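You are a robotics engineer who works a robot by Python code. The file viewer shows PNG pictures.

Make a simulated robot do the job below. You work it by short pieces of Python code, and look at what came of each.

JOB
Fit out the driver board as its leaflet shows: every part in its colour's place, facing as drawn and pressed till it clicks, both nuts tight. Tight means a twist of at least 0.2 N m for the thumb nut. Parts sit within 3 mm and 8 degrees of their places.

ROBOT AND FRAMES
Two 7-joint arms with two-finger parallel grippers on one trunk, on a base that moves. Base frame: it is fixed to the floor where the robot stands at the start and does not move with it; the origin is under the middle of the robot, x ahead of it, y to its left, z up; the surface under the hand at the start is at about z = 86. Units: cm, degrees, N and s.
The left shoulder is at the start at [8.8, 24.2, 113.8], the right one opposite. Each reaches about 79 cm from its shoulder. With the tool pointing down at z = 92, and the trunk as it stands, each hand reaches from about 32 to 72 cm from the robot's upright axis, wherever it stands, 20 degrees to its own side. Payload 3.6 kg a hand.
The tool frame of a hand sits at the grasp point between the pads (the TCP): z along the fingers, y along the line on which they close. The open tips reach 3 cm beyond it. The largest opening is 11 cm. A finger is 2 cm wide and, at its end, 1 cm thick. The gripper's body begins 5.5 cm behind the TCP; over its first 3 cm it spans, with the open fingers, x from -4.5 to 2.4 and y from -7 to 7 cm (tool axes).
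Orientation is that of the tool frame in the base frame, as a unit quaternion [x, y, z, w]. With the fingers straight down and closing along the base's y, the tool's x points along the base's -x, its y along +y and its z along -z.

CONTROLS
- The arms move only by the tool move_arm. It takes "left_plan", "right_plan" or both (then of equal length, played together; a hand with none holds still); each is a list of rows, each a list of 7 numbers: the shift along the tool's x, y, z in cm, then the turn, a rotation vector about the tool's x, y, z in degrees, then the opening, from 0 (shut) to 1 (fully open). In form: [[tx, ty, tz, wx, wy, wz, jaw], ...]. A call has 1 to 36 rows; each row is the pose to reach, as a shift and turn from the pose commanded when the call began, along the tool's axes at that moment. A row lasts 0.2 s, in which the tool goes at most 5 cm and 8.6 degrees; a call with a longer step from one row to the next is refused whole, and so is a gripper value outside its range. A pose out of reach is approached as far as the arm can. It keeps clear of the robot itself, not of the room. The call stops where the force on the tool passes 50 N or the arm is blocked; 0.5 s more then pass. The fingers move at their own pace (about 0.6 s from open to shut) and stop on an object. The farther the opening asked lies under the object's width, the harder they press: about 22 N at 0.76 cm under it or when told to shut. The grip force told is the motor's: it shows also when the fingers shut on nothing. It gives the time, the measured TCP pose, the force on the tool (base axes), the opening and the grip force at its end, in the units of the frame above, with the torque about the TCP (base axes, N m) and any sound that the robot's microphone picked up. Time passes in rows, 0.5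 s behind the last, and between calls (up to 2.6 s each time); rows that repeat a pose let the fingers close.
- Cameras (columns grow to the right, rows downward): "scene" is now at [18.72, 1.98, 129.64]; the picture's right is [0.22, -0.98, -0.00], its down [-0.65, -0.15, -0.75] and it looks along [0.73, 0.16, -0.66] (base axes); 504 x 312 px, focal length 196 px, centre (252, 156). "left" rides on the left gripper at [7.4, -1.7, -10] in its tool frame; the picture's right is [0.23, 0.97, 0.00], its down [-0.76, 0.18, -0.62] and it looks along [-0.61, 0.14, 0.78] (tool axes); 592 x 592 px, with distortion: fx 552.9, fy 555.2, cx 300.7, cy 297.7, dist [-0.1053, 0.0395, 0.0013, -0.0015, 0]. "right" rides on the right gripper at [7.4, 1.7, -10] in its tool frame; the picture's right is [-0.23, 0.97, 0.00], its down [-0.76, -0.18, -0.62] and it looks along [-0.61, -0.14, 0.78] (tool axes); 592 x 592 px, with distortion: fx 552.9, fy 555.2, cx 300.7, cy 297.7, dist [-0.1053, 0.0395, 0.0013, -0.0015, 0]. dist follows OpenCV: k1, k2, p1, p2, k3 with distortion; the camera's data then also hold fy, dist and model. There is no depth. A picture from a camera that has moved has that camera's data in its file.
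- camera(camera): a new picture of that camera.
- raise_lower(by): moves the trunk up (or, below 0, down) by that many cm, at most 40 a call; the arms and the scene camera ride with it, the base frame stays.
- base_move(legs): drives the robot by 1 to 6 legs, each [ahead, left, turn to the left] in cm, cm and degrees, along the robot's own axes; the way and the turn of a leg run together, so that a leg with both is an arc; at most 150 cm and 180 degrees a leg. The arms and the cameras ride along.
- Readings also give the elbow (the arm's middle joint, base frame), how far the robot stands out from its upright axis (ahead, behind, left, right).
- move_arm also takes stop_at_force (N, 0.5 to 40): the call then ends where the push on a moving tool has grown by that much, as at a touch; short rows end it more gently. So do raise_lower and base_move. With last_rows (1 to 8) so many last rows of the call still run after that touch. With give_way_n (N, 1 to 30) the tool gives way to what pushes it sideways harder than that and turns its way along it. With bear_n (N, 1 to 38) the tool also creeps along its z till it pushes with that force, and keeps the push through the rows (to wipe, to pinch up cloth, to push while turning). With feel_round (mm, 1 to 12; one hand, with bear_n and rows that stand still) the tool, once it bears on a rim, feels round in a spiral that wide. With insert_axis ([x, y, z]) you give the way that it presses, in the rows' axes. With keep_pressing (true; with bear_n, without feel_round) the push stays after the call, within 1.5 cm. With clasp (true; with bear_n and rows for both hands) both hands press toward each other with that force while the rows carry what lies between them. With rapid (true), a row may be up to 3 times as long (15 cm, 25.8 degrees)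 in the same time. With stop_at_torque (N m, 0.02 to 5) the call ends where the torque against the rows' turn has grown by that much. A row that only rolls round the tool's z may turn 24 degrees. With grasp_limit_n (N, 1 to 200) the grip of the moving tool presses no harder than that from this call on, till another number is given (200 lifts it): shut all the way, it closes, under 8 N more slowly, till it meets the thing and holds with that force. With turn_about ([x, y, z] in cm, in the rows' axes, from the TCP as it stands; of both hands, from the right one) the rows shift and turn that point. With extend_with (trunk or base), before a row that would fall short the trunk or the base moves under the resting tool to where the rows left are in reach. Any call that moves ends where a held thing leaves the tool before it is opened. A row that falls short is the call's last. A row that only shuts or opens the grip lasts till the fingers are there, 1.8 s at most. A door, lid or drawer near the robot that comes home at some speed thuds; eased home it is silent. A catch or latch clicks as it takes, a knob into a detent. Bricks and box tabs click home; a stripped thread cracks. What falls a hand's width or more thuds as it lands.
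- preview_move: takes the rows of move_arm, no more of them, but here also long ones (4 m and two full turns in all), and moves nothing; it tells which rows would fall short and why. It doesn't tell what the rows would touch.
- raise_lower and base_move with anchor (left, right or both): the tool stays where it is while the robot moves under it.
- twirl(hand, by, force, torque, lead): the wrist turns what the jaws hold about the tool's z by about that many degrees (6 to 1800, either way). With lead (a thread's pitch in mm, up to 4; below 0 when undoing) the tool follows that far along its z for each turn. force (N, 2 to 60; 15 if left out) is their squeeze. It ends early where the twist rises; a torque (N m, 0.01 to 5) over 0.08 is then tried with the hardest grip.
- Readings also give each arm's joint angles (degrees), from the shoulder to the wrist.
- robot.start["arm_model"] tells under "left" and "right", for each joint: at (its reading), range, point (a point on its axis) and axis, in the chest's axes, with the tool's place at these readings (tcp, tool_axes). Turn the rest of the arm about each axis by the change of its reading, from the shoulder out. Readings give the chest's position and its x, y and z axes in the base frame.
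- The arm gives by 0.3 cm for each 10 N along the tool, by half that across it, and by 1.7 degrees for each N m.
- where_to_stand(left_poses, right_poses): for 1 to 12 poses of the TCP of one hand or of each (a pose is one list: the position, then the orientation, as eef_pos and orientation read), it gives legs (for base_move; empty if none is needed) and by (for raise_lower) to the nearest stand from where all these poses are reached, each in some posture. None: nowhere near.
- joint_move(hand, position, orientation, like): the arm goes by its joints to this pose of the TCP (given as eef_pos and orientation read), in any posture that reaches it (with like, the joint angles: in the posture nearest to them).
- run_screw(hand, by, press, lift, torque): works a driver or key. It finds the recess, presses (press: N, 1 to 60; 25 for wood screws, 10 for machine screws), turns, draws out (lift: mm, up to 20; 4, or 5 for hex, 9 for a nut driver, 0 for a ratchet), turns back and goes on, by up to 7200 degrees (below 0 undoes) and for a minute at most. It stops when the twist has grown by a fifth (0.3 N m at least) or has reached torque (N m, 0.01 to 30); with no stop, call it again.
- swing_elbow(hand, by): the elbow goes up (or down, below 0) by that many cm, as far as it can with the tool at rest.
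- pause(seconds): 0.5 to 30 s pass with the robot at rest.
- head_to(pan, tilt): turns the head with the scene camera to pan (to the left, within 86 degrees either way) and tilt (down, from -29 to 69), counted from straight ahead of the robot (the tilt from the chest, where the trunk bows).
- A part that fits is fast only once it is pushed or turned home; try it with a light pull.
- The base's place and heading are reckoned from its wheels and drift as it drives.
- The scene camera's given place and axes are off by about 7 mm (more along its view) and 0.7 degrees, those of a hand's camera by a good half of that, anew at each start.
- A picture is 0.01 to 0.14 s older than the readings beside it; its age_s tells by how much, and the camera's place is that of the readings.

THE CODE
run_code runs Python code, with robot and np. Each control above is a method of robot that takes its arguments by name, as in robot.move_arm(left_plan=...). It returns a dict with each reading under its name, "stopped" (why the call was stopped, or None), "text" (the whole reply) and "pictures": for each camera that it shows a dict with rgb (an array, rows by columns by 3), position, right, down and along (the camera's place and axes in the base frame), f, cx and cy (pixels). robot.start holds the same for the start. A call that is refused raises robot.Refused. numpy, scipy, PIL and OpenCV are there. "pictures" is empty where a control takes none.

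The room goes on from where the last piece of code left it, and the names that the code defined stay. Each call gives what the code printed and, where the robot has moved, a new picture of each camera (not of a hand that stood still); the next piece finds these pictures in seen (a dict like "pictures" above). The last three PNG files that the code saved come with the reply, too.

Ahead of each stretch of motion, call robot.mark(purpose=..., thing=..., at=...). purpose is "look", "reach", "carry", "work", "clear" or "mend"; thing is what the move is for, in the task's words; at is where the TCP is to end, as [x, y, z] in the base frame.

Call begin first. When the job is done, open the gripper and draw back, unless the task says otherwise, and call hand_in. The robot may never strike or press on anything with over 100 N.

Request:
begin()

```text
The code runs in /workdir/runs/start0.
t: 0.0
left_eef_pos: [47.0, 26.96, 115.3]
left_orientation: [0.0, 1.0, 0.0, -0.001]
left_ft_force: [-0.3, 0.2, -0.6]
left_moment: [0.02, -0.06, 0.05]
left_width: 11.01
left_finger_force: 0.1
left_joint angles: [134.7, 50.5, -97.3, 99.0, 163.2, -132.9, 99.3]
left_elbow: [27.15, 46.23, 125.88]
right_eef_pos: [38.69, -14.04, 121.57]
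right_orientation: [0.0, 1.0, 0.0, -0.001]
right_ft_force: [-0.4, 0.0, -0.3]
right_moment: [0.0, 0.02, -0.01]
right_width: 11.01
right_finger_force: 0.1
right_joint angles: [142.3, 35.5, -89.1, 104.6, -98.2, 131.4, -153.4]
right_elbow: [29.19, -40.17, 131.89]
trunk travel left (down, up): [-25.5, 50.8]
robot x, y, heading: [-0.15, 0.2, -0.1]
stands out: [52.5, 27.0, 53.3, 46.0]
chest position: [6.9, 0.03, 114.1]
chest axes: [[0.9815, 0.0, -0.1915], [0.0, 1.0, -0.0001], [0.1915, 0.0001, 0.9815]]
head pan, tilt: [12.7, 41.5]
at 0 s; pictures: scene, right, left
```

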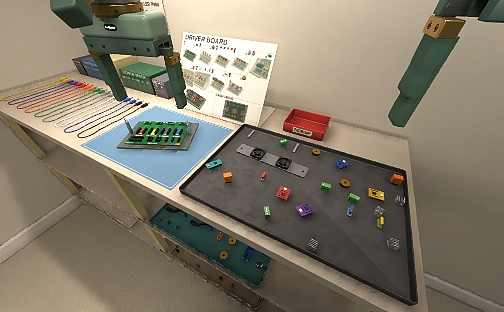

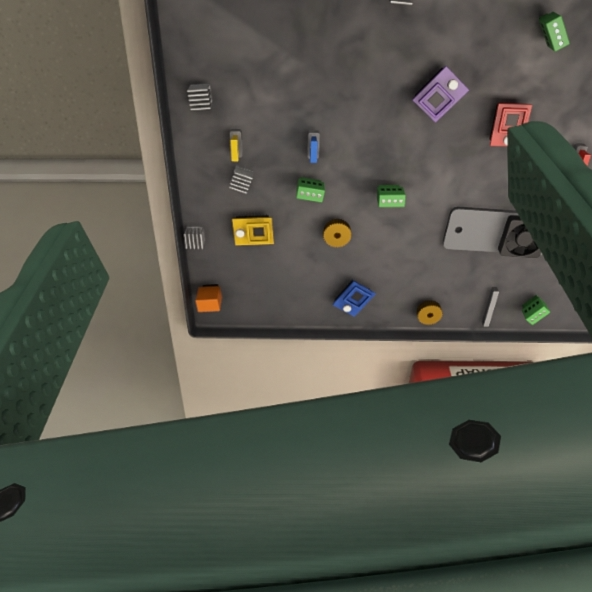

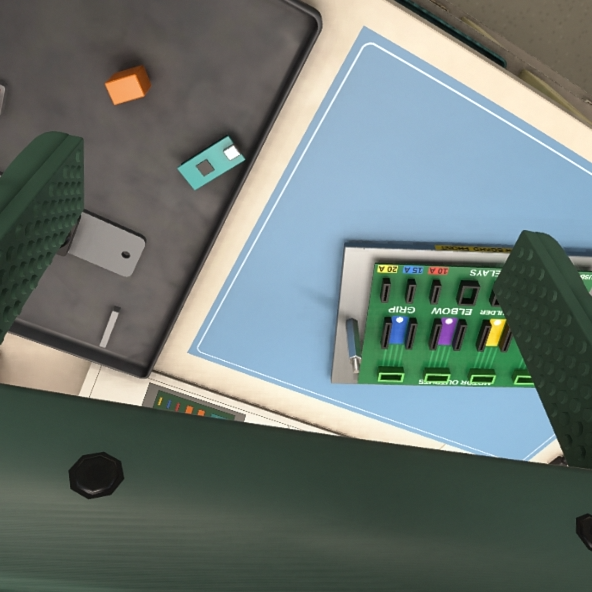

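```python
import numpy as np, cv2
from PIL import Image
print(robot.start.keys())
for k,v in robot.start.items():
    if k not in ('pictures','text'): print(k, v)
for c,p in robot.start['pictures'].items():
    print(c, {k:(v if k!='rgb' else v.shape) for k,v in p.items()})
sc=robot.start['pictures']['scene']['rgb']
Image.fromarray(sc).resize((1512,936),Image.LANCZOS).save('s.png')
Image.fromarray(sc[25:130,175:285]).resize((1100,1050),Image.LANCZOS).save('s2.png')
```

```text
dict_keys(['stopped', 'text', 't', 'left_eef_pos', 'left_orientation', 'left_ft_force', 'left_moment', 'left_width', 'left_finger_force', 'left_joint angles', 'left_elbow', 'right_eef_pos', 'right_orientation', 'right_ft_force', 'right_moment', 'right_width', 'right_finger_force', 'right_joint angles', 'right_elbow', 'trunk travel left (down, up)', 'robot x, y, heading', 'stands out', 'chest position', 'chest axes', 'head pan, tilt', 'pictures', 'arm_model'])
stopped None
t 0.0
left_eef_pos [47.0, 26.96, 115.3]
left_orientation [0.0, 1.0, 0.0, -0.001]
left_ft_force [-0.3, 0.2, -0.6]
left_moment [0.02, -0.06, 0.05]
left_width 11.01
left_finger_force 0.1
left_joint angles [134.7, 50.5, -97.3, 99.0, 163.2, -132.9, 99.3]
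left_elbow [27.15, 46.23, 125.88]
right_eef_pos [38.69, -14.04, 121.57]
right_orientation [0.0, 1.0, 0.0, -0.001]
right_ft_force [-0.4, 0.0, -0.3]
right_moment [0.0, 0.02, -0.01]
right_width 11.01
right_finger_force 0.1
right_joint angles [142.3, 35.5, -89.1, 104.6, -98.2, 131.4, -153.4]
right_elbow [29.19, -40.17, 131.89]
trunk travel left (down, up) [-25.5, 50.8]
robot x, y, heading [-0.15, 0.2, -0.1]
stands out [52.5, 27.0, 53.3, 46.0]
chest position [6.9, 0.03, 114.1]
chest axes [[0.9815, 0.0, -0.1915], [0.0, 1.0, -0.0001], [0.1915, 0.0001, 0.9815]]
head pan, tilt [12.7, 41.5]
arm_model {'left': {'at': [134.67, 50.53, -97.26, 99.0, 163.24, -132.86, 99.31], 'range': [[-66.0, 170.0], [-23.0, 147.0], [-147.0, 147.0], [2.0, 144.0], [-164.0, 164.0], [-164.0, 164.0], [-172.0, 172.0]], 'point': [[1.93, 17.36, 0.02], [1.93, 24.16, 0.02], [6.16, 31.39, 4.2], [17.87, 46.41, 15.28], [24.58, 41.49, 20.21], [35.44, 26.93, 27.53], [36.49, 26.93, 22.13]], 'axis': [[0.0, -1.0, -0.0001], [-0.7034, 0.0, 0.7108], [-0.4518, -0.772, -0.4472], [0.6285, 0.0804, -0.7737], [-0.5547, 0.7435, -0.3734], [-0.9347, 0.1395, 0.3269], [-0.1919, 0.0003, 0.9814]], 'slides': [False, False, False, False, False, False, False], 'tcp': [39.08, 26.93, 8.88], 'tool_axes': [[-0.9814, -0.0008, -0.1918], [-0.0007, 1.0, -0.0004], [0.1919, -0.0003, -0.9814]]}, 'right': {'at': [142.32, 35.46, -89.14, 104.57, -98.18, 131.45, -153.43], 'range': [[-66.0, 170.0], [-23.0, 147.0], [-147.0, 147.0], [2.0, 144.0], [-164.0, 164.0], [-164.0, 164.0], [-172.0, 172.0]], 'point': [[1.93, -17.37, 0.02], [1.93, -24.18, 0.02], [6.59, -29.61, 6.05], [18.45, -39.9, 21.5], [22.01, -32.33, 26.35], [26.05, -14.04, 32.05], [27.1, -14.04, 26.65]], 'axis': [[0.0, -1.0, -0.0001], [0.7918, 0.0, -0.6108], [0.4975, -0.5801, 0.6449], [-0.797, -0.0123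, 0.6038], [0.2062, 0.9342, 0.2912], [-0.2853, 0.7744, -0.5648], [0.1909, 0.0003, -0.9816]], 'slides': [False, False, False, False, False, False, False], 'tcp': [29.67, -14.03, 13.4], 'tool_axes': [[-0.9816, -0.0006, -0.1909], [-0.0007, 1.0, 0.0002], [0.1909, 0.0003, -0.9816]]}}
scene {'position': array([ 18.72,   1.98, 129.64]), 'right': array([ 2.194e-01, -9.756e-01, -1.000e-04]), 'down': array([-0.6463, -0.1453, -0.7491]), 'along': array([ 0.7309,  0.1644, -0.6624]), 'f': 196.3, 'cx': 252.0, 'cy': 156.0, 'age_s': 0.02, 'rgb': (312, 504, 3)}
right {'position': array([ 31.3 , -12.21, 131.44]), 'right': array([ 2.255e-01,  9.743e-01, -2.000e-04]), 'down': array([ 0.7628, -0.1764,  0.6221]), 'along': array([ 0.6061, -0.1405, -0.7829]), 'f': 552.9, 'cx': 300.7, 'cy': 297.7, 'fy': 555.2, 'dist': array([-0.1053,  0.0395,  0.0013, -0.0015,  0.    ]), 'model': 'radial', 'age_s': 0.041, 'rgb': (592, 592, 3)}
left {'position': array([ 39.67,  25.39, 125.29]), 'right': array([-0.2276,  0.9738,  0.0012]), 'down': array([0.7621, 0.1774, 0.6227]), 'along': array([ 0.6061,  0.1426, -0.7825]), 'f': 552.9, 'cx': 300.7, 'cy': 297.7, 'fy': 555.2, 'dist': array([-0.1053,  0.0395,  0.0013, -0.0015,  0.    ]), 'model': 'radial', 'age_s': 0.018, 'rgb': (592, 592, 3)}
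at 0 s; pictures: s.png, s2.png
```

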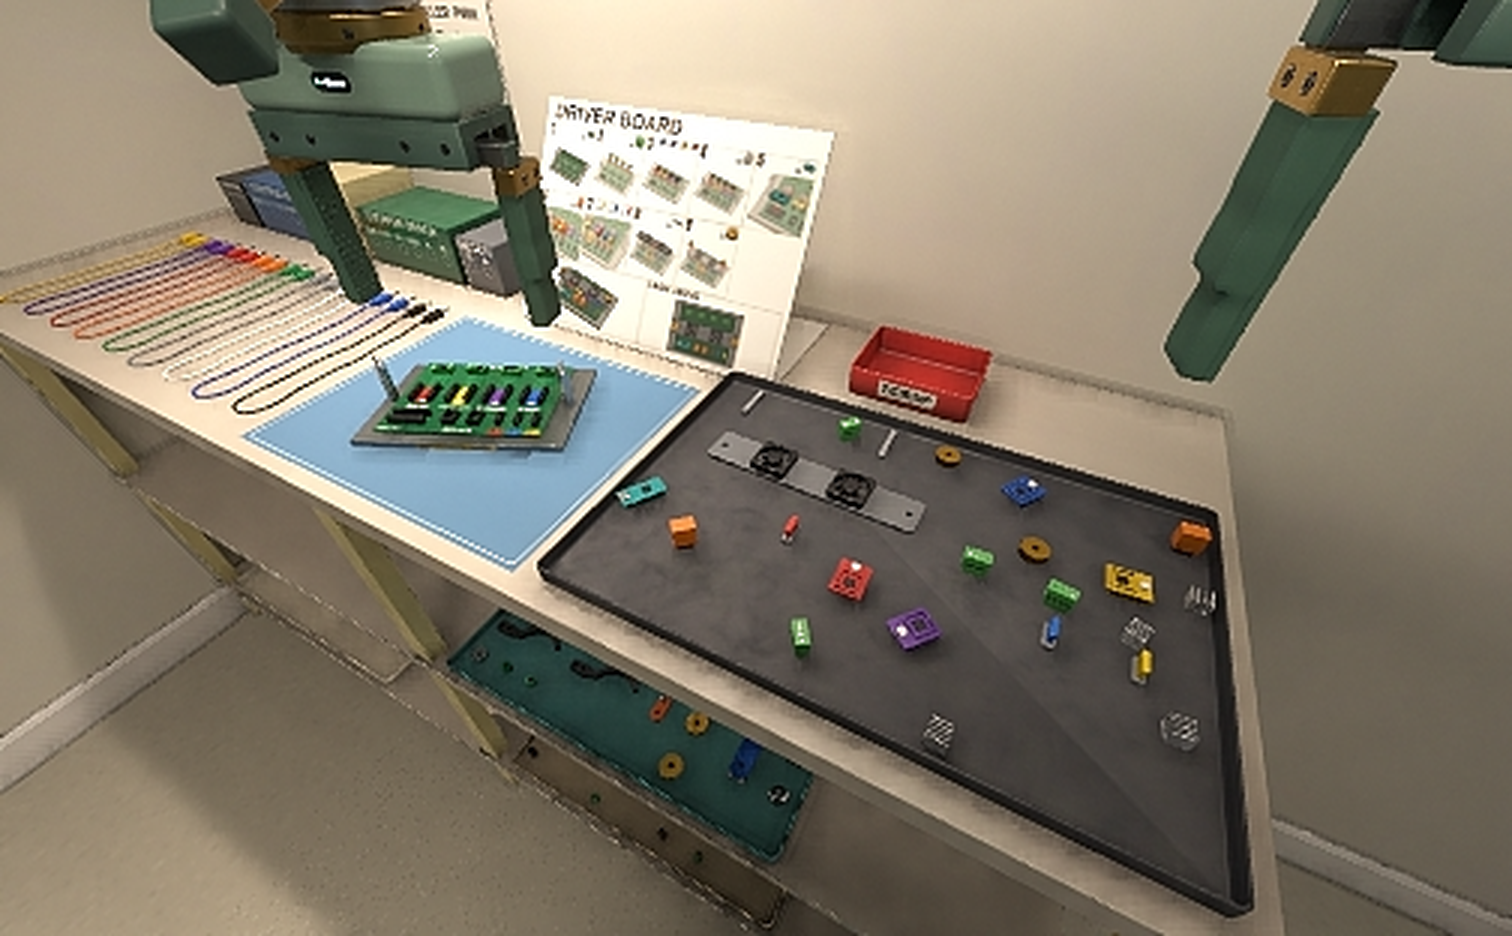

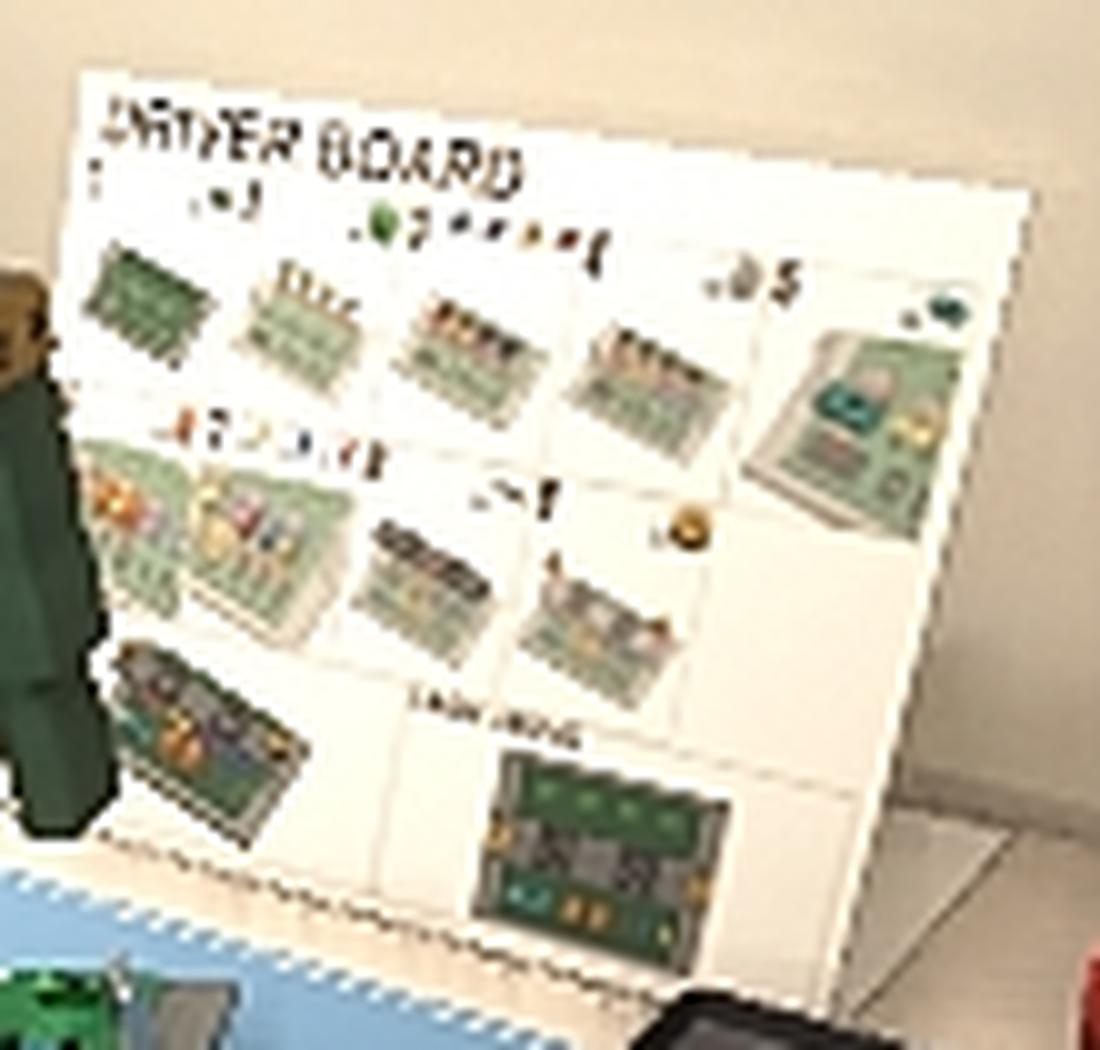

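```python
from scipy.spatial.transform import Rotation as Rot, Slerp
import json
def cam_axes(p):
    R=np.stack([p['right'],p['down'],p['along']],1).astype(float)
    u,s,vt=np.linalg.svd(R); return u@vt
def Kof(p):
    return np.array([[p['f'],0,p['cx']],[0,p.get('fy',p['f']),p['cy']],[0,0,1.]])
def Dof(p): return np.array(p.get('dist',np.zeros(5)),float)
def ray(p,uv):
    uv=np.array(uv,float).reshape(-1,1,2)
    n=cv2.undistortPointsIter(uv,Kof(p),Dof(p),None,None,(3,50,1e-9)).reshape(-1,2) if hasattr(cv2,'undistortPointsIter') else cv2.undistortPoints(uv,Kof(p),Dof(p)).reshape(-1,2)
    d=np.c_[n,np.ones(len(n))]@cam_axes(p).T
    return d/np.linalg.norm(d,axis=1,keepdims=True)
def hit(p,uv,z):
    d=ray(p,uv); o=np.array(p['position'],float)
    return np.squeeze(o+d*((z-o[2])/d[:,2:3]))
def proj(p,X):
    X=np.array(X,float).reshape(-1,3)
    c=(X-np.array(p['position']))@cam_axes(p)
    uv,_=cv2.projectPoints(c,np.zeros(3),np.zeros(3),Kof(p),Dof(p))
    return np.squeeze(uv)
def tri(obs):
    A=np.zeros((3,3));b=np.zeros(3)
    for p,uv in obs:
        d=ray(p,uv)[0];M=np.eye(3)-np.outer(d,d);A+=M;b+=M@np.array(p['position'])
    X=np.linalg.solve(A,b)
    return X,[np.round(proj(p,X)-np.array(uv),1) for p,uv in obs]
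def crop(p,u0,v0,u1,v1,s,name,grid=0,rot=False):
    im=p['rgb'][v0:v1,u0:u1]
    im=cv2.resize(im,None,fx=s,fy=s,interpolation=cv2.INTER_CUBIC)
    if rot: im=np.ascontiguousarray(im[::-1,::-1])
    if grid and not rot:
        im=im.copy()
        for u in range((u0//grid+1)*grid,u1,grid):
            x=int((u-u0+.5)*s);cv2.line(im,(x,0),(x,8),(255,255,0),1);cv2.putText(im,str(u),(x-12,20),0,.4,(255,255,0),1)
        for v in range((v0//grid+1)*grid,v1,grid):
            y=int((v-v0+.5)*s);cv2.line(im,(0,y),(8,y),(255,255,0),1);cv2.putText(im,str(v),(10,y+4),0,.4,(255,255,0),1)
    Image.fromarray(im).save(name)
def ortho(p,x0,x1,y0,y1,z,s,name=None,grid=1):
    # top view: up = +x, left = +y ; s px per cm
    H=int((x1-x0)*s);W=int((y1-y0)*s)
    xs=x1-(np.arange(H)+.5)/s;ys=y1-(np.arange(W)+.5)/s
    X,Y=np.meshgrid(xs,ys,indexing='ij')
    P=np.stack([X,Y,np.full_like(X,z)],-1).reshape(-1,3)
    c=(P-np.array(p['position']))@cam_axes(p)
    x=c[:,0]/c[:,2];y=c[:,1]/c[:,2];D=Dof(p);r2=x*x+y*y
    k=1+D[0]*r2+D[1]*r2*r2
    xd=x*k+2*D[2]*x*y+D[3]*(r2+2*x*x);yd=y*k+D[2]*(r2+2*y*y)+2*D[3]*x*y
    K=Kof(p);u=K[0,0]*xd+K[0,2];v=K[1,1]*yd+K[1,2]
    u[c[:,2]<=0]=-9
    im=cv2.remap(p['rgb'],u.reshape(H,W).astype('f4'),v.reshape(H,W).astype('f4'),cv2.INTER_CUBIC)
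    if grid:
        im=im.copy()
        for xx in np.arange(np.ceil(x0/grid)*grid,x1,grid):
            r=int((x1-xx)*s);cv2.line(im,(0,r),(8,r),(255,255,0),1);cv2.putText(im,'%g'%xx,(10,r+4),0,.4,(255,255,0),1)
        for yy in np.arange(np.ceil(y0/grid)*grid,y1,grid):
            r=int((y1-yy)*s);cv2.line(im,(r,0),(r,8),(255,255,0),1);cv2.putText(im,'%g'%yy,(r-8,20),0,.4,(255,255,0),1)
    if name: Image.fromarray(im).save(name)
    return im
S0=robot.start['pictures']
sc=S0['scene']
print('leaflet bottom', hit(sc,[[778/3,380/3],[555/3,328/3]],86))
print('board corners', hit(sc,[[352/3,442/3],[565/3,450/3],[597/3,370/3]],87))
print('tray corners', hit(sc,[[540/3,568/3],[735/3,372/3],[1218/3,510/3],[1250/3,912/3]],87.5))
ortho(sc,25,85,-45,55,86.5,14,'o.png',5)
ortho(S0['left'],35,80,0,50,87.5,22,'o2.png',5)
ortho(S0['right'],30,75,-40,10,86.7,22,'o3.png',5)
```

```text
leaflet bottom [[84.96684348 13.84566319 86.        ]
 [91.675018   49.91351505 86.        ]]
board corners [[59.97733457 58.90645117 87.        ]
 [64.02489618 34.33747205 87.        ]
 [80.50585008 37.82209436 87.        ]]
tray corners [[ 47.57382802  28.53581102  87.5       ]
 [ 83.33062223  19.36386626  87.5       ]
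 [ 69.15935085 -34.00541553  87.5       ]
 [ 33.40361215 -24.23660482  87.5       ]]
at 0 s; pictures: o.png, o2.png, o3.png
```

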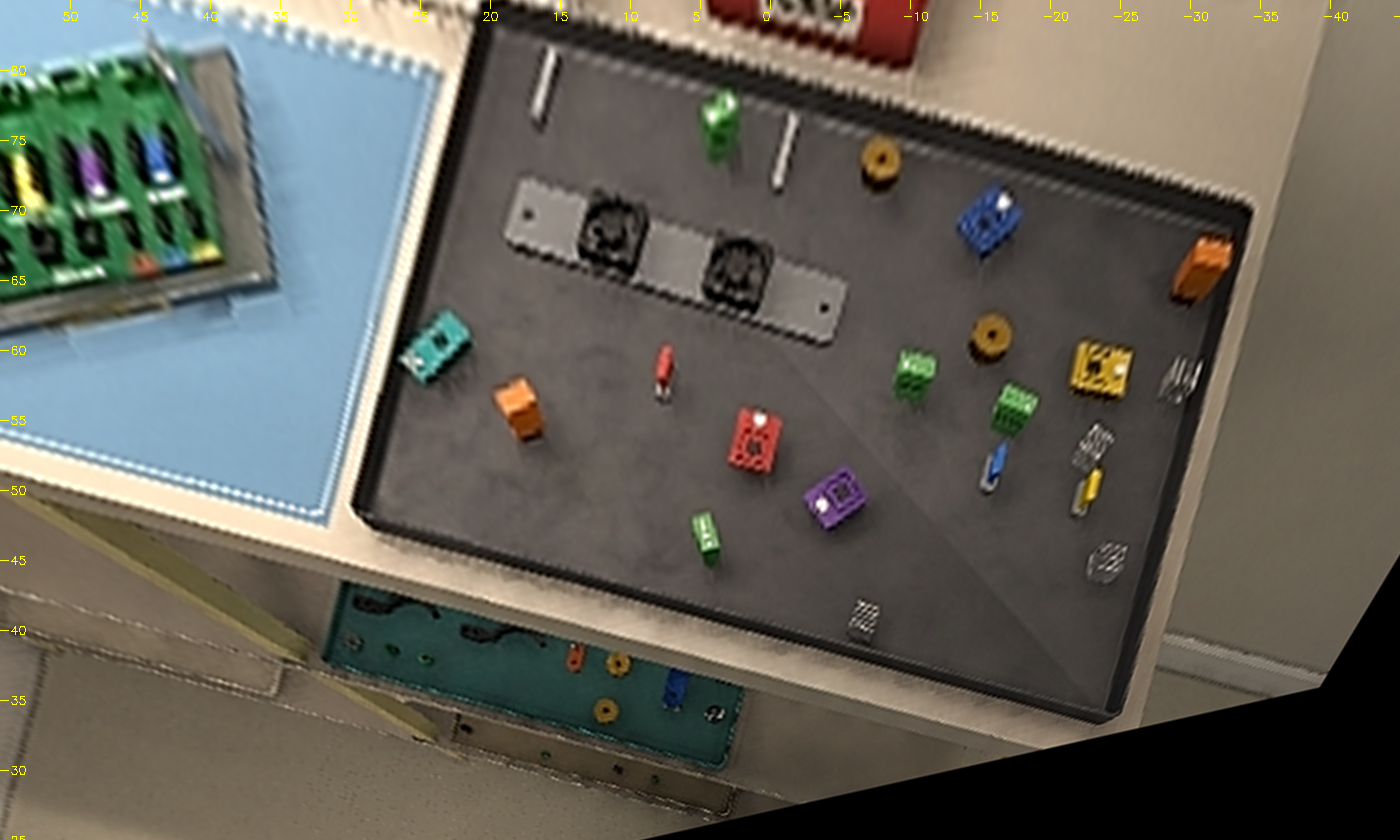

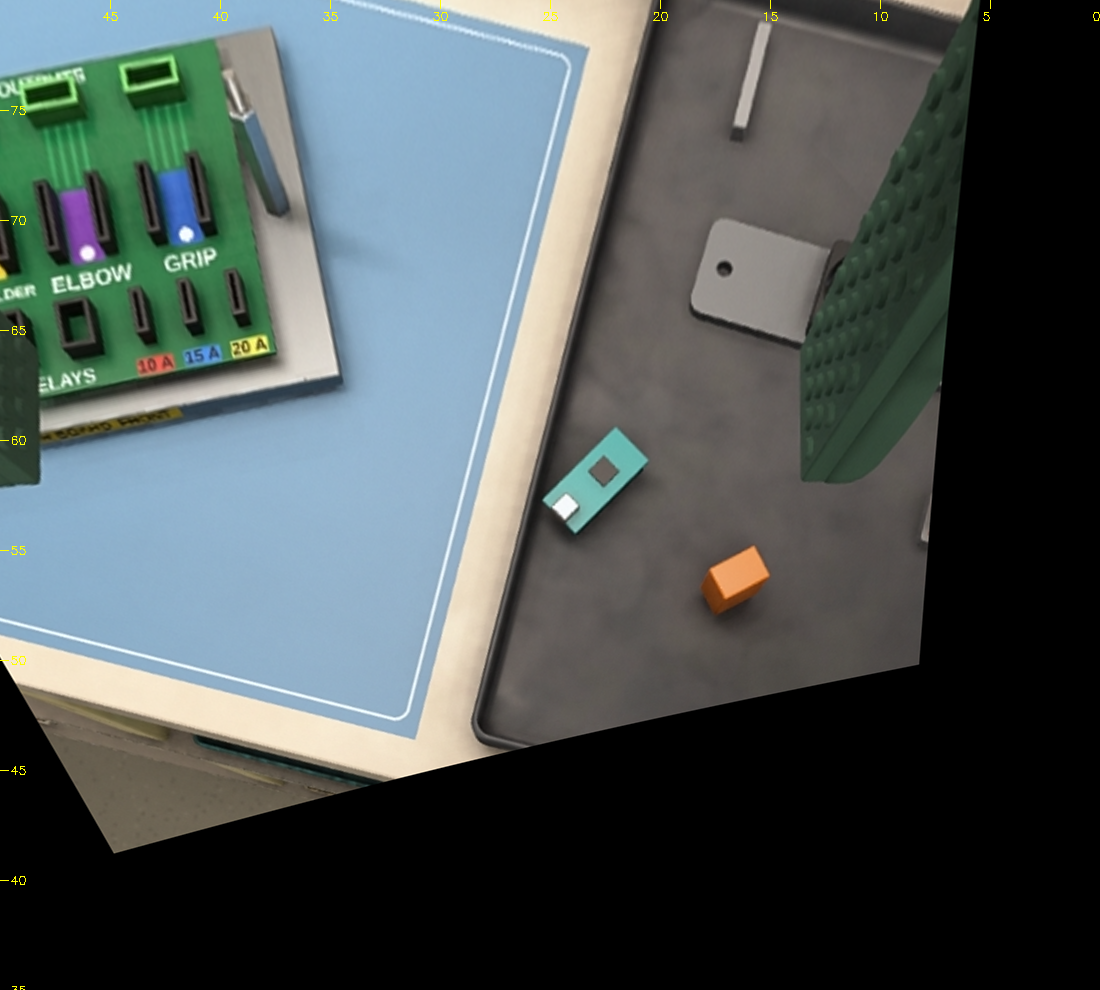

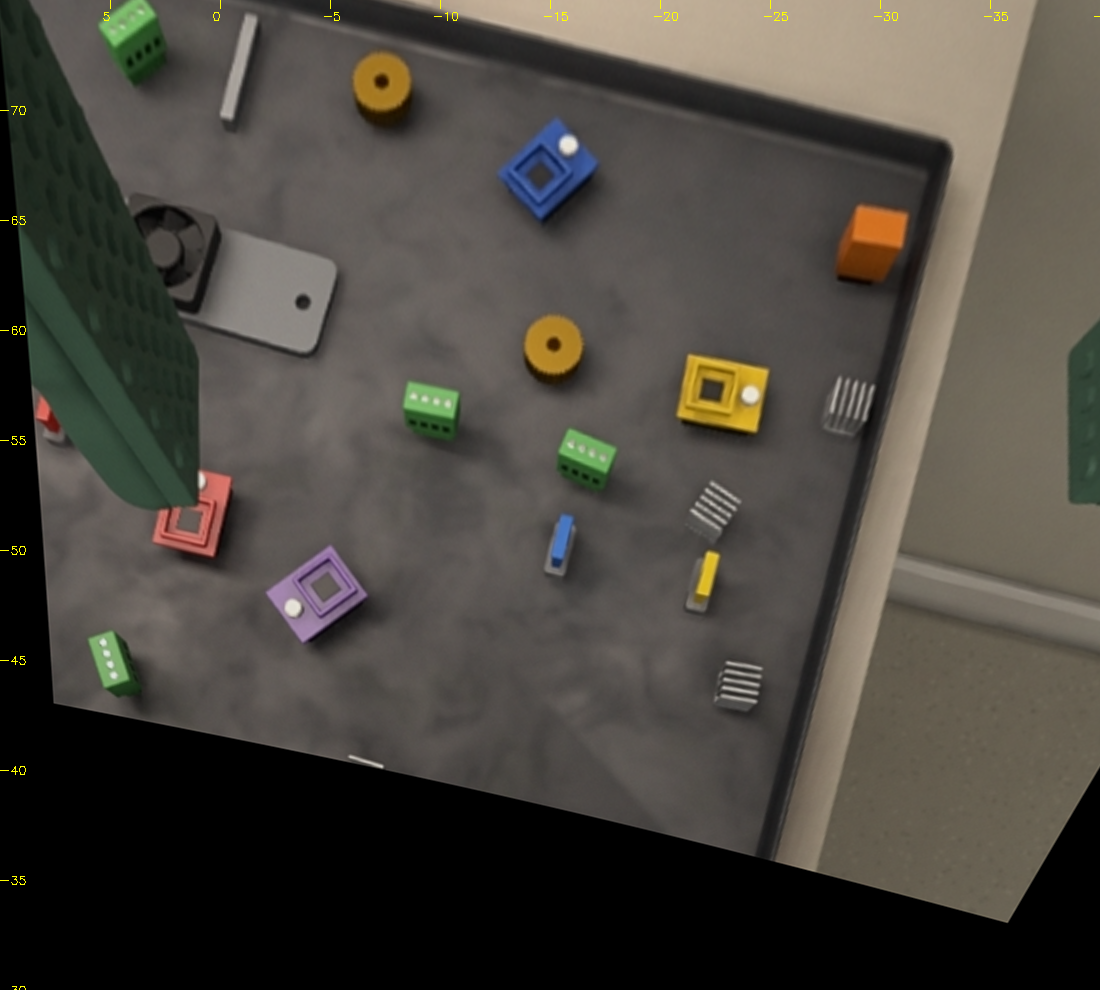

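```python
ST={'last':robot.start}
def upd(r):
    ST['last']=r; return r
def pose(h):
    r=ST['last']; return np.array(r[h+'_eef_pos'],float), Rot.from_quat(r[h+'_orientation']).as_matrix()
def Rz(a): return Rot.from_euler('z',a,degrees=True).as_matrix()
def Ry(a): return Rot.from_euler('y',a,degrees=True).as_matrix()
def Rx(a): return Rot.from_euler('x',a,degrees=True).as_matrix()
def Rdown(yaw,pitch=0): return Rz(yaw)@Ry(-pitch)@np.diag([-1.,1,-1])
def yaw_of(R): return np.degrees(np.arctan2(-R[0,1],R[1,1]))
JAW={'left':1.0,'right':1.0}
CAMT={}
for h in ('left','right'):
    p,R=pose(h); c=S0[h]
    CAMT[h]=(R.T@(c['position']-p), R.T@cam_axes(c))
    print(h,CAMT[h][0].round(2),CAMT[h][1].round(3).T)
def rows_from(h,poses,base=None):
    p0,R0=base if base is not None else pose(h)
    return [list(map(float,np.r_[R0.T@(p-p0),Rot.from_matrix(R0.T@R).as_rotvec(degrees=True),j])) for p,R,j in poses]
def path(h,wps,v=4.0,w=7.5,start=None,blend=True,nmin=1):
    """wps: list of (pos,R,jaw); smooth path sampled in rows"""
    p0,R0=start if start is not None else pose(h)
    pts=[(p0,R0,JAW[h])]+[(np.array(p,float),R,j) for p,R,j in wps]
    P=[];Q=[];J=[]
    for (pa,Ra,ja),(pb,Rb,jb) in zip(pts[:-1],pts[1:]):
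        rv=Rot.from_matrix(Ra.T@Rb).as_rotvec()
        T=max(np.linalg.norm(pb-pa)/v,np.degrees(np.linalg.norm(rv))/w,0.05)
        n=max(int(np.ceil(T*20)),1)
        for t in np.arange(1,n+1)/n:
            P.append(pa+(pb-pa)*t);Q.append(Ra@Rot.from_rotvec(rv*t).as_matrix());J.append(ja+(jb-ja)*t)
    P=np.array([p0]+P);Q=np.array([R0]+Q);J=np.array([JAW[h]]+J)
    k=15 if blend else 0
    def sm(A):
        if not k: return A
        A2=np.concatenate([np.repeat(A[:1],2*k,0),A,np.repeat(A[-1:],2*k,0)])
        c=np.cumsum(np.concatenate([A2[:1]*0,A2]),0)
        return (c[2*k+1:]-c[:-2*k-1])/(2*k+1)
    P=sm(P);Q=sm(Q);J=sm(J)
    n=max(int(np.ceil((len(P)-1)/20)),nmin)
    out=[]
    for t in np.linspace(0,len(P)-1,n+1)[1:]:
        i=int(round(t));u,s,vt=np.linalg.svd(Q[i]);out.append((P[i],u@vt,float(np.clip(J[i],0,1))))
    return out
def brief(r,hs=('left','right')):
    s='t=%.1f stop=%s'%(r['t'],r['stopped'])
    for h in hs:
        R=Rot.from_quat(r[h+'_orientation']).as_matrix()
        s+='\n %s pos %s yaw %.1f zax %s F %s M %s w %.2f gf %.1f q %s'%(h,r[h+'_eef_pos'],yaw_of(R),R[:,2].round(3),r[h+'_ft_force'],r[h+'_moment'],r[h+'_width'],r[h+'_finger_force'],r[h+'_joint angles'])
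    known=set(robot.start.keys())
    for k in r:
        if k not in known: s+='\n %s: %s'%(k,r[k])
    print(s)
def tool_for_cam(h,cpos,look,row=190):
    # camera at cpos, with point 'look' seen at centre column, given row; picture upside down
    d=np.array(look,float)-cpos;d/=np.linalg.norm(d)
    rt=np.cross([0,0,1.],d);rt/=np.linalg.norm(rt)
    dn=np.cross(d,rt)
    Rc=np.stack([rt,dn,d],1)@Rx(-np.degrees(np.arctan((297.7-row)/555)))
    R=Rc@CAMT[h][1].T
    return np.array(cpos)-R@CAMT[h][0],R
def fakecam(h,p,R):
    c=dict(S0[h]);Rc=R@CAMT[h][1]
    c.update(position=p+R@CAMT[h][0],right=Rc[:,0],down=Rc[:,1],along=Rc[:,2]);return c
# leaflet plane from scene picture
bl=hit(sc,[778/3,380/3],86)
nrm=np.array([.966,-.259,0]);
for tilt in (10,20,30):
    n=nrm*np.cos(np.radians(tilt))+np.array([0,0,-1])*np.sin(np.radians(tilt))
    d=ray(sc,[[835/3,133/3],[550/3,97/3]]);o=sc['position']
    print(tilt,(o+d*(((bl-o)@n)/(d@n))[:,None]).round(1))
p,R=tool_for_cam('left',np.array([53.,37,113]),[90,29,99],row=200)
print(p,R.round(2))
print(proj(fakecam('left',p,R),[[84,14,86],[92,48,86],[92,12,112],[100,46,112]]))
pl=path('left',[(p,R,1)])
print(len(pl),robot.preview_move(left_plan=rows_from('left',pl))['text'])
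```

```text
left [ 7.35 -1.57 -9.98] [[ 0.228  0.974 -0.001]
 [-0.761  0.177 -0.624]
 [-0.608  0.143  0.781]]
right [ 7.41  1.83 -9.86] [[-0.225  0.974 -0.   ]
 [-0.762 -0.176 -0.624]
 [-0.608 -0.14   0.782]]
10 [[ 89.    9.2 114.9]
 [ 99.3  47.3 115.2]]
20 [[ 94.3   9.8 113.8]
 [105.4  50.8 114.1]]
30 [[ 99.9  10.3 112.6]
 [111.9  54.4 112.9]]
[ 64.91051214  34.26999006 110.41530535] [[-0.67  0.37  0.64]
 [ 0.38  0.92 -0.14]
 [-0.64  0.15 -0.75]]
[[ 85.42969525  23.39325279]
 [550.96490625  30.93265546]
 [ 94.89537227 384.36197097]
 [533.49062929 384.02449947]]
8 every row is in reach
at 0 s; pictures: scene
```

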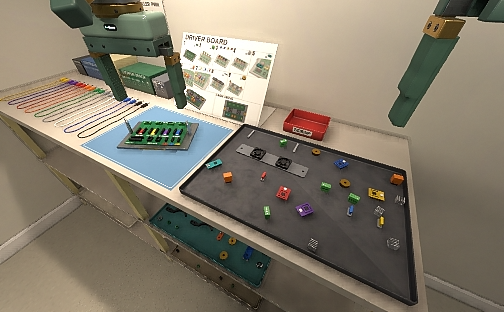

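```python
def go(h,wps,show=True,v=4.0,w=7.5,hold=0,**kw):
    pl=path(h,wps,v=v,w=w); pl+=pl[-1:]*hold
    r=upd(robot.move_arm(**{h+'_plan':rows_from(h,pl)},**kw)); JAW[h]=pl[-1][2]
    if show: brief(r,(h,))
    return r
p,R=tool_for_cam('left',np.array([54.,37,113]),[91,29,99.5],row=195)
robot.mark(purpose='look',thing='leaflet',at=list(map(float,p)))
r=go('left',[(p,R,1)])
print(r['text'])
L1=robot.camera(camera='left')['pictures']['left']
crop(L1,40,0,592,420,2.5,'a.png',rot=True)
```

```text
t=3.0 stop=None
 left pos [66.01, 34.03, 110.79] yaw -21.9 zax [ 0.657 -0.14  -0.741] F [-0.9, 0.0, 1.0] M [0.01, 0.0, 0.04] w 11.01 gf 0.1 q [98.4, 54.7, -65.4, 86.9, 98.5, -85.6, 30.3]
 left joints allow a turn about the tool's z of: [200.0, -140.0]
t: 3.0
left_eef_pos: [66.01, 34.03, 110.79]
left_orientation: [0.204, 0.91, 0.004, 0.36]
left_ft_force: [-0.9, 0.0, 1.0]
left_moment: [0.01, 0.0, 0.04]
left_width: 11.01
left_finger_force: 0.1
left_joint angles: [98.4, 54.7, -65.4, 86.9, 98.5, -85.6, 30.3]
left_elbow: [29.21, 48.22, 113.75]
right_eef_pos: [38.72, -14.04, 121.59]
right_orientation: [0.0, 1.0, 0.0, -0.001]
right_ft_force: [0.8, 0.0, 0.1]
right_moment: [-0.01, 0.01, 0.02]
right_width: 11.01
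right_finger_force: 0.1
right_joint angles: [142.3, 35.4, -89.2, 104.5, -98.2, 131.5, -153.5]
right_elbow: [29.19, -40.17, 131.89]
left joints allow a turn about the tool's z of: [200.0, -140.0]
trunk travel left (down, up): [-25.5, 50.8]
robot x, y, heading: [-0.15, 0.2, -0.1]
stands out: [70.9, 27.0, 55.4, 45.9]
chest position: [6.9, 0.03, 114.1]
chest axes: [[0.9815, 0.0, -0.1915], [0.0, 1.0, -0.0001], [0.1915, 0.0001, 0.9815]]
head pan, tilt: [12.7, 41.5]
at 3 s; pictures: scene, left, a.png
```

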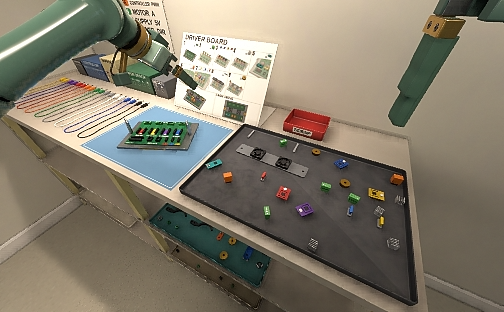

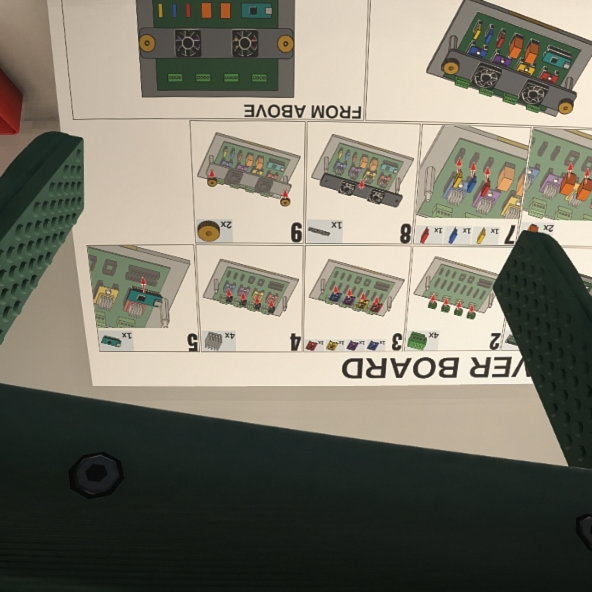

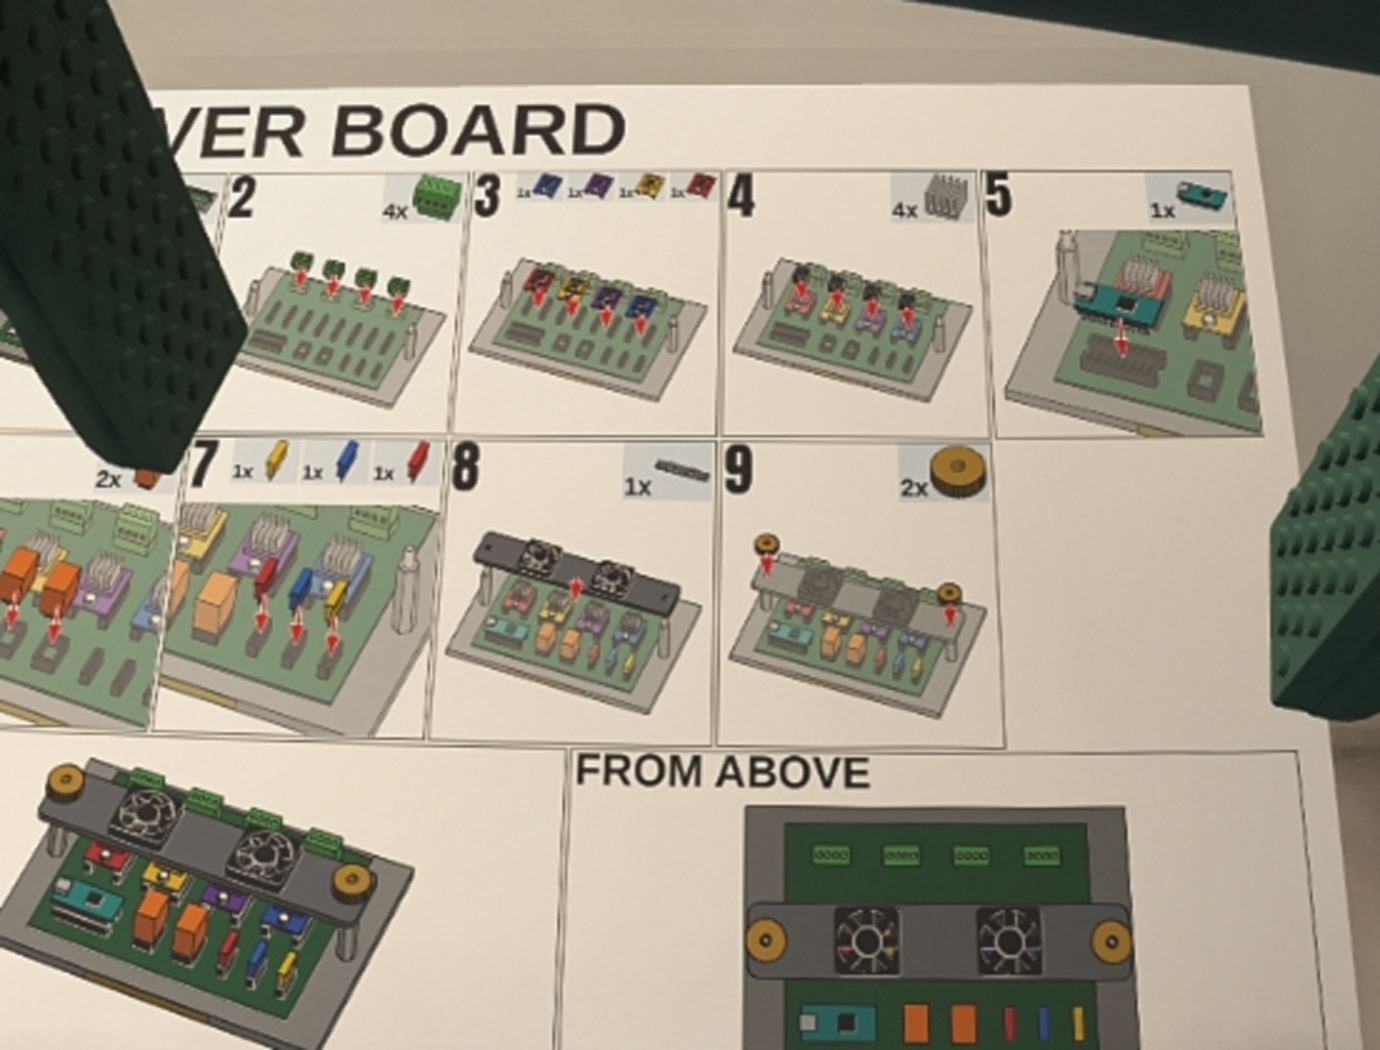

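```python
# average several stills to cut the grain
def snap(cam,n=4):
    ps=[robot.camera(camera=cam)['pictures'][cam] for i in range(n)]
    p=dict(ps[-1]); p['rgb']=np.mean([q['rgb'].astype(float) for q in ps],0).round().astype('u1'); return p
L1=snap('left',6)
crop(L1,290,240,520,360,6,'a.png',rot=True)
crop(L1,80,240,310,360,6,'b.png',rot=True)
crop(L1,400,0,592,250,5,'c.png',rot=True)
```

```text
at 3 s; pictures: a.png, b.png, c.png
```

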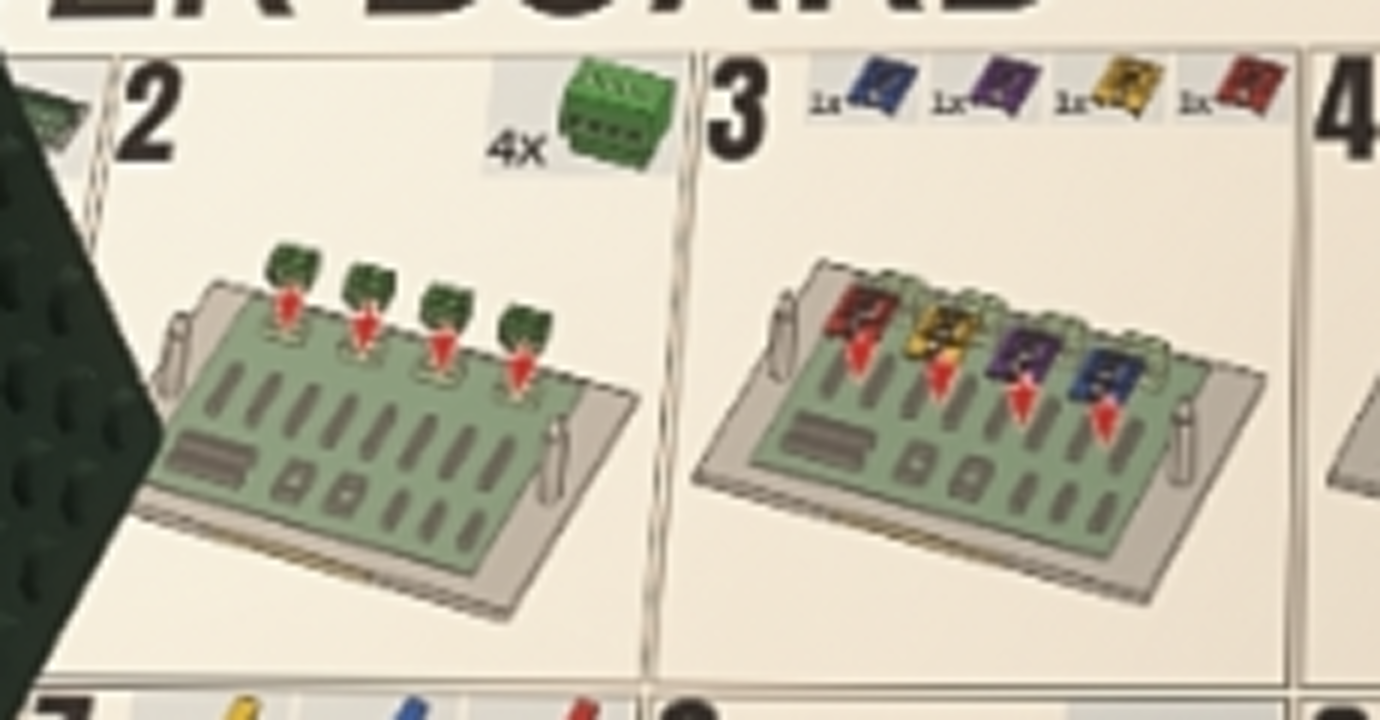

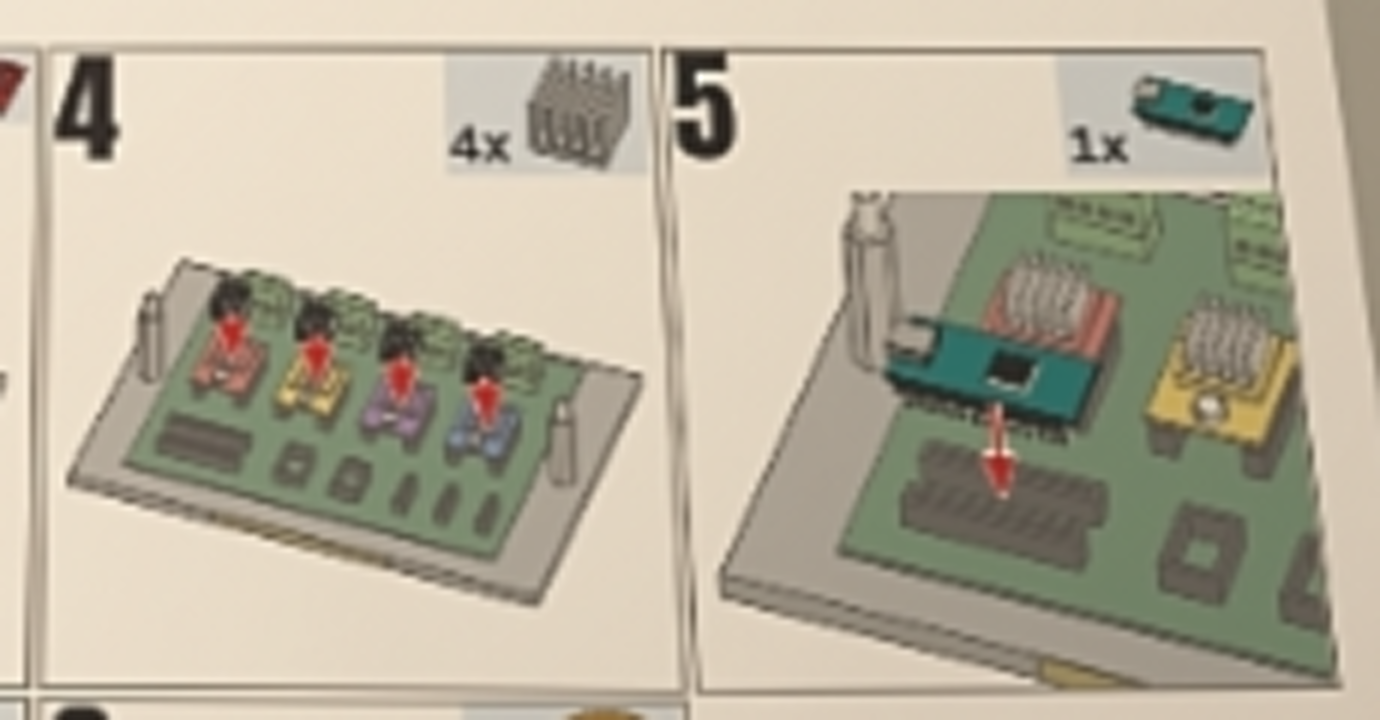

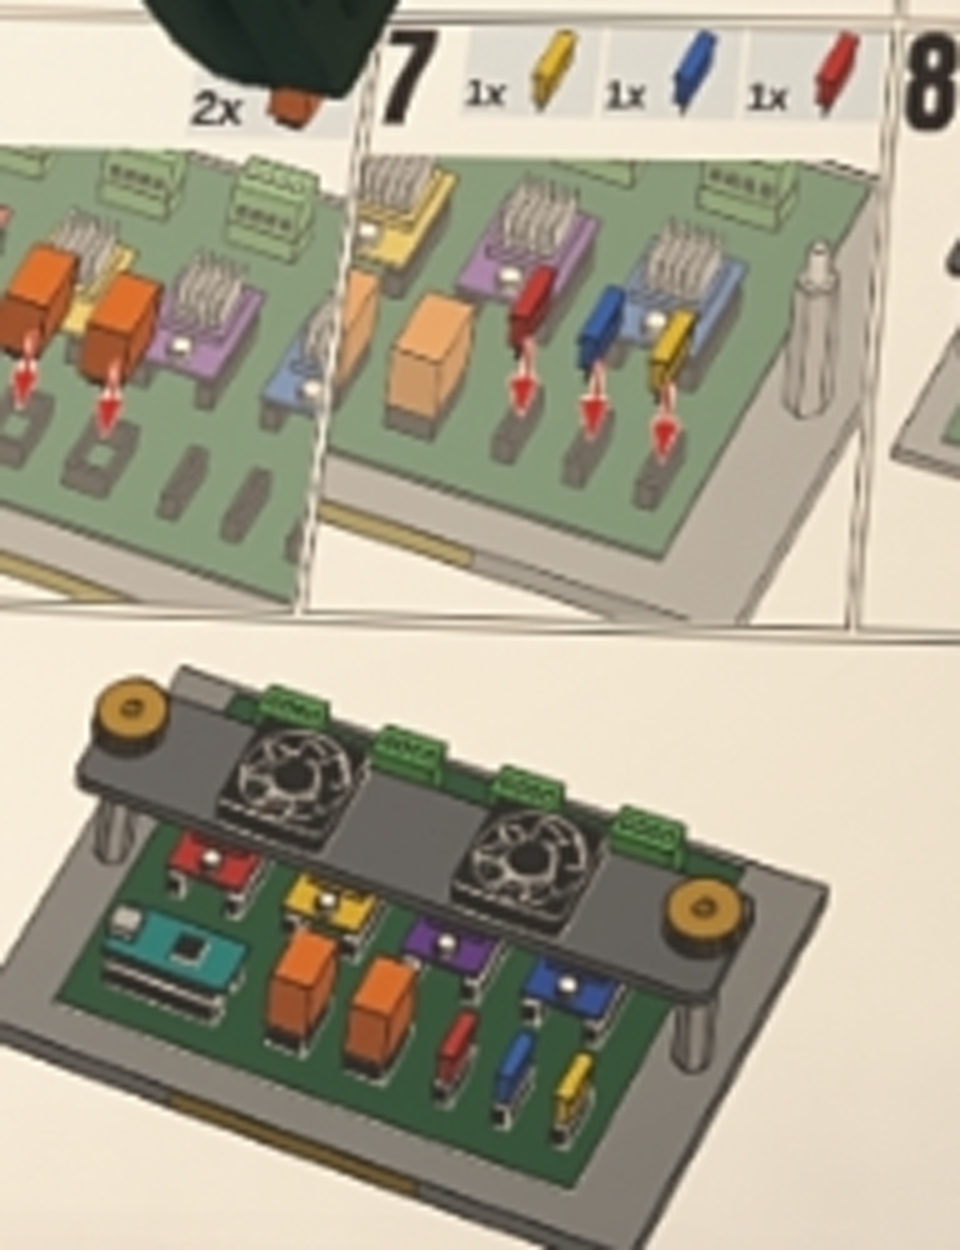

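```python
def P7(p,R): return [float(x) for x in np.r_[p,Rot.from_matrix(R).as_quat()]]
print('cam in tool now', pose('left')[1].T@(L1['position']-pose('left')[0]))
print(tri([(sc,(835/3-.33,133/3-.33)),(L1,(92,386))]))
far=[([63,-29,90.5],-20),([56.5,-28.5,90],-20),([67,-15,90],40),([73,4,90],20),([40,-7,90],-15),([58,23,90],30)]
brd=[([74,56,92],100),([76,43,92],100),([63,55,92],100),([66,39,92],100),([66,59.5,96],60),([70,37,96],60)]
ps=[P7(p,Rdown(y)) for p,y in far+brd]
for k in ('right_poses','left_poses'):
    r=robot.where_to_stand(**{k:ps}); print(k,{a:b for a,b in r.items() if a!='pictures'})
r=robot.where_to_stand(right_poses=ps[6:]); print({a:b for a,b in r.items() if a!='pictures'})
r=robot.where_to_stand(right_poses=ps[2:]); print({a:b for a,b in r.items() if a!='pictures'})
r=robot.where_to_stand(left_poses=ps[6:]); print({a:b for a,b in r.items() if a!='pictures'})
r=robot.where_to_stand(left_poses=ps[2:]); print({a:b for a,b in r.items() if a!='pictures'})
```

```text
cam in tool now [  7.45507403  -1.62007805 -10.12101864]
(array([ 95.57507701,   9.96621188, 113.42635373]), [array([0.1, 0.7]), array([0.7, 2.4])])
right_poses {'stopped': None, 'text': 'legs: [[15.0, 22.5, 0.0], [0.0, 0.0, 60.0]]\nby: 10.0', 'legs': [[15.0, 22.5, 0.0], [0.0, 0.0, 60.0]], 'by': 10.0}
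left_poses {'stopped': None, 'text': 'legs: [[7.5, 15.0, 0.0], [0.0, 0.0, -60.0]]\nby: -10.0', 'legs': [[7.5, 15.0, 0.0], [0.0, 0.0, -60.0]], 'by': -10.0}
{'stopped': None, 'text': 'legs: [[22.5, 52.5, 0.0]]\nby: -10.0', 'legs': [[22.5, 52.5, 0.0]], 'by': -10.0}
{'stopped': None, 'text': 'legs: [[15.0, 45.0, 0.0], [0.0, 0.0, 15.0]]\nby: -10.0', 'legs': [[15.0, 45.0, 0.0], [0.0, 0.0, 15.0]], 'by': -10.0}
{'stopped': None, 'text': 'legs: [[15.0, 22.5, 0.0]]\nby: -10.0', 'legs': [[15.0, 22.5, 0.0]], 'by': -10.0}
{'stopped': None, 'text': 'legs: [[7.5, 15.0, 0.0], [0.0, 0.0, -30.0]]\nby: -20.0', 'legs': [[7.5, 15.0, 0.0], [0.0, 0.0, -30.0]], 'by': -20.0}
at 3 s; pictures: scene
```

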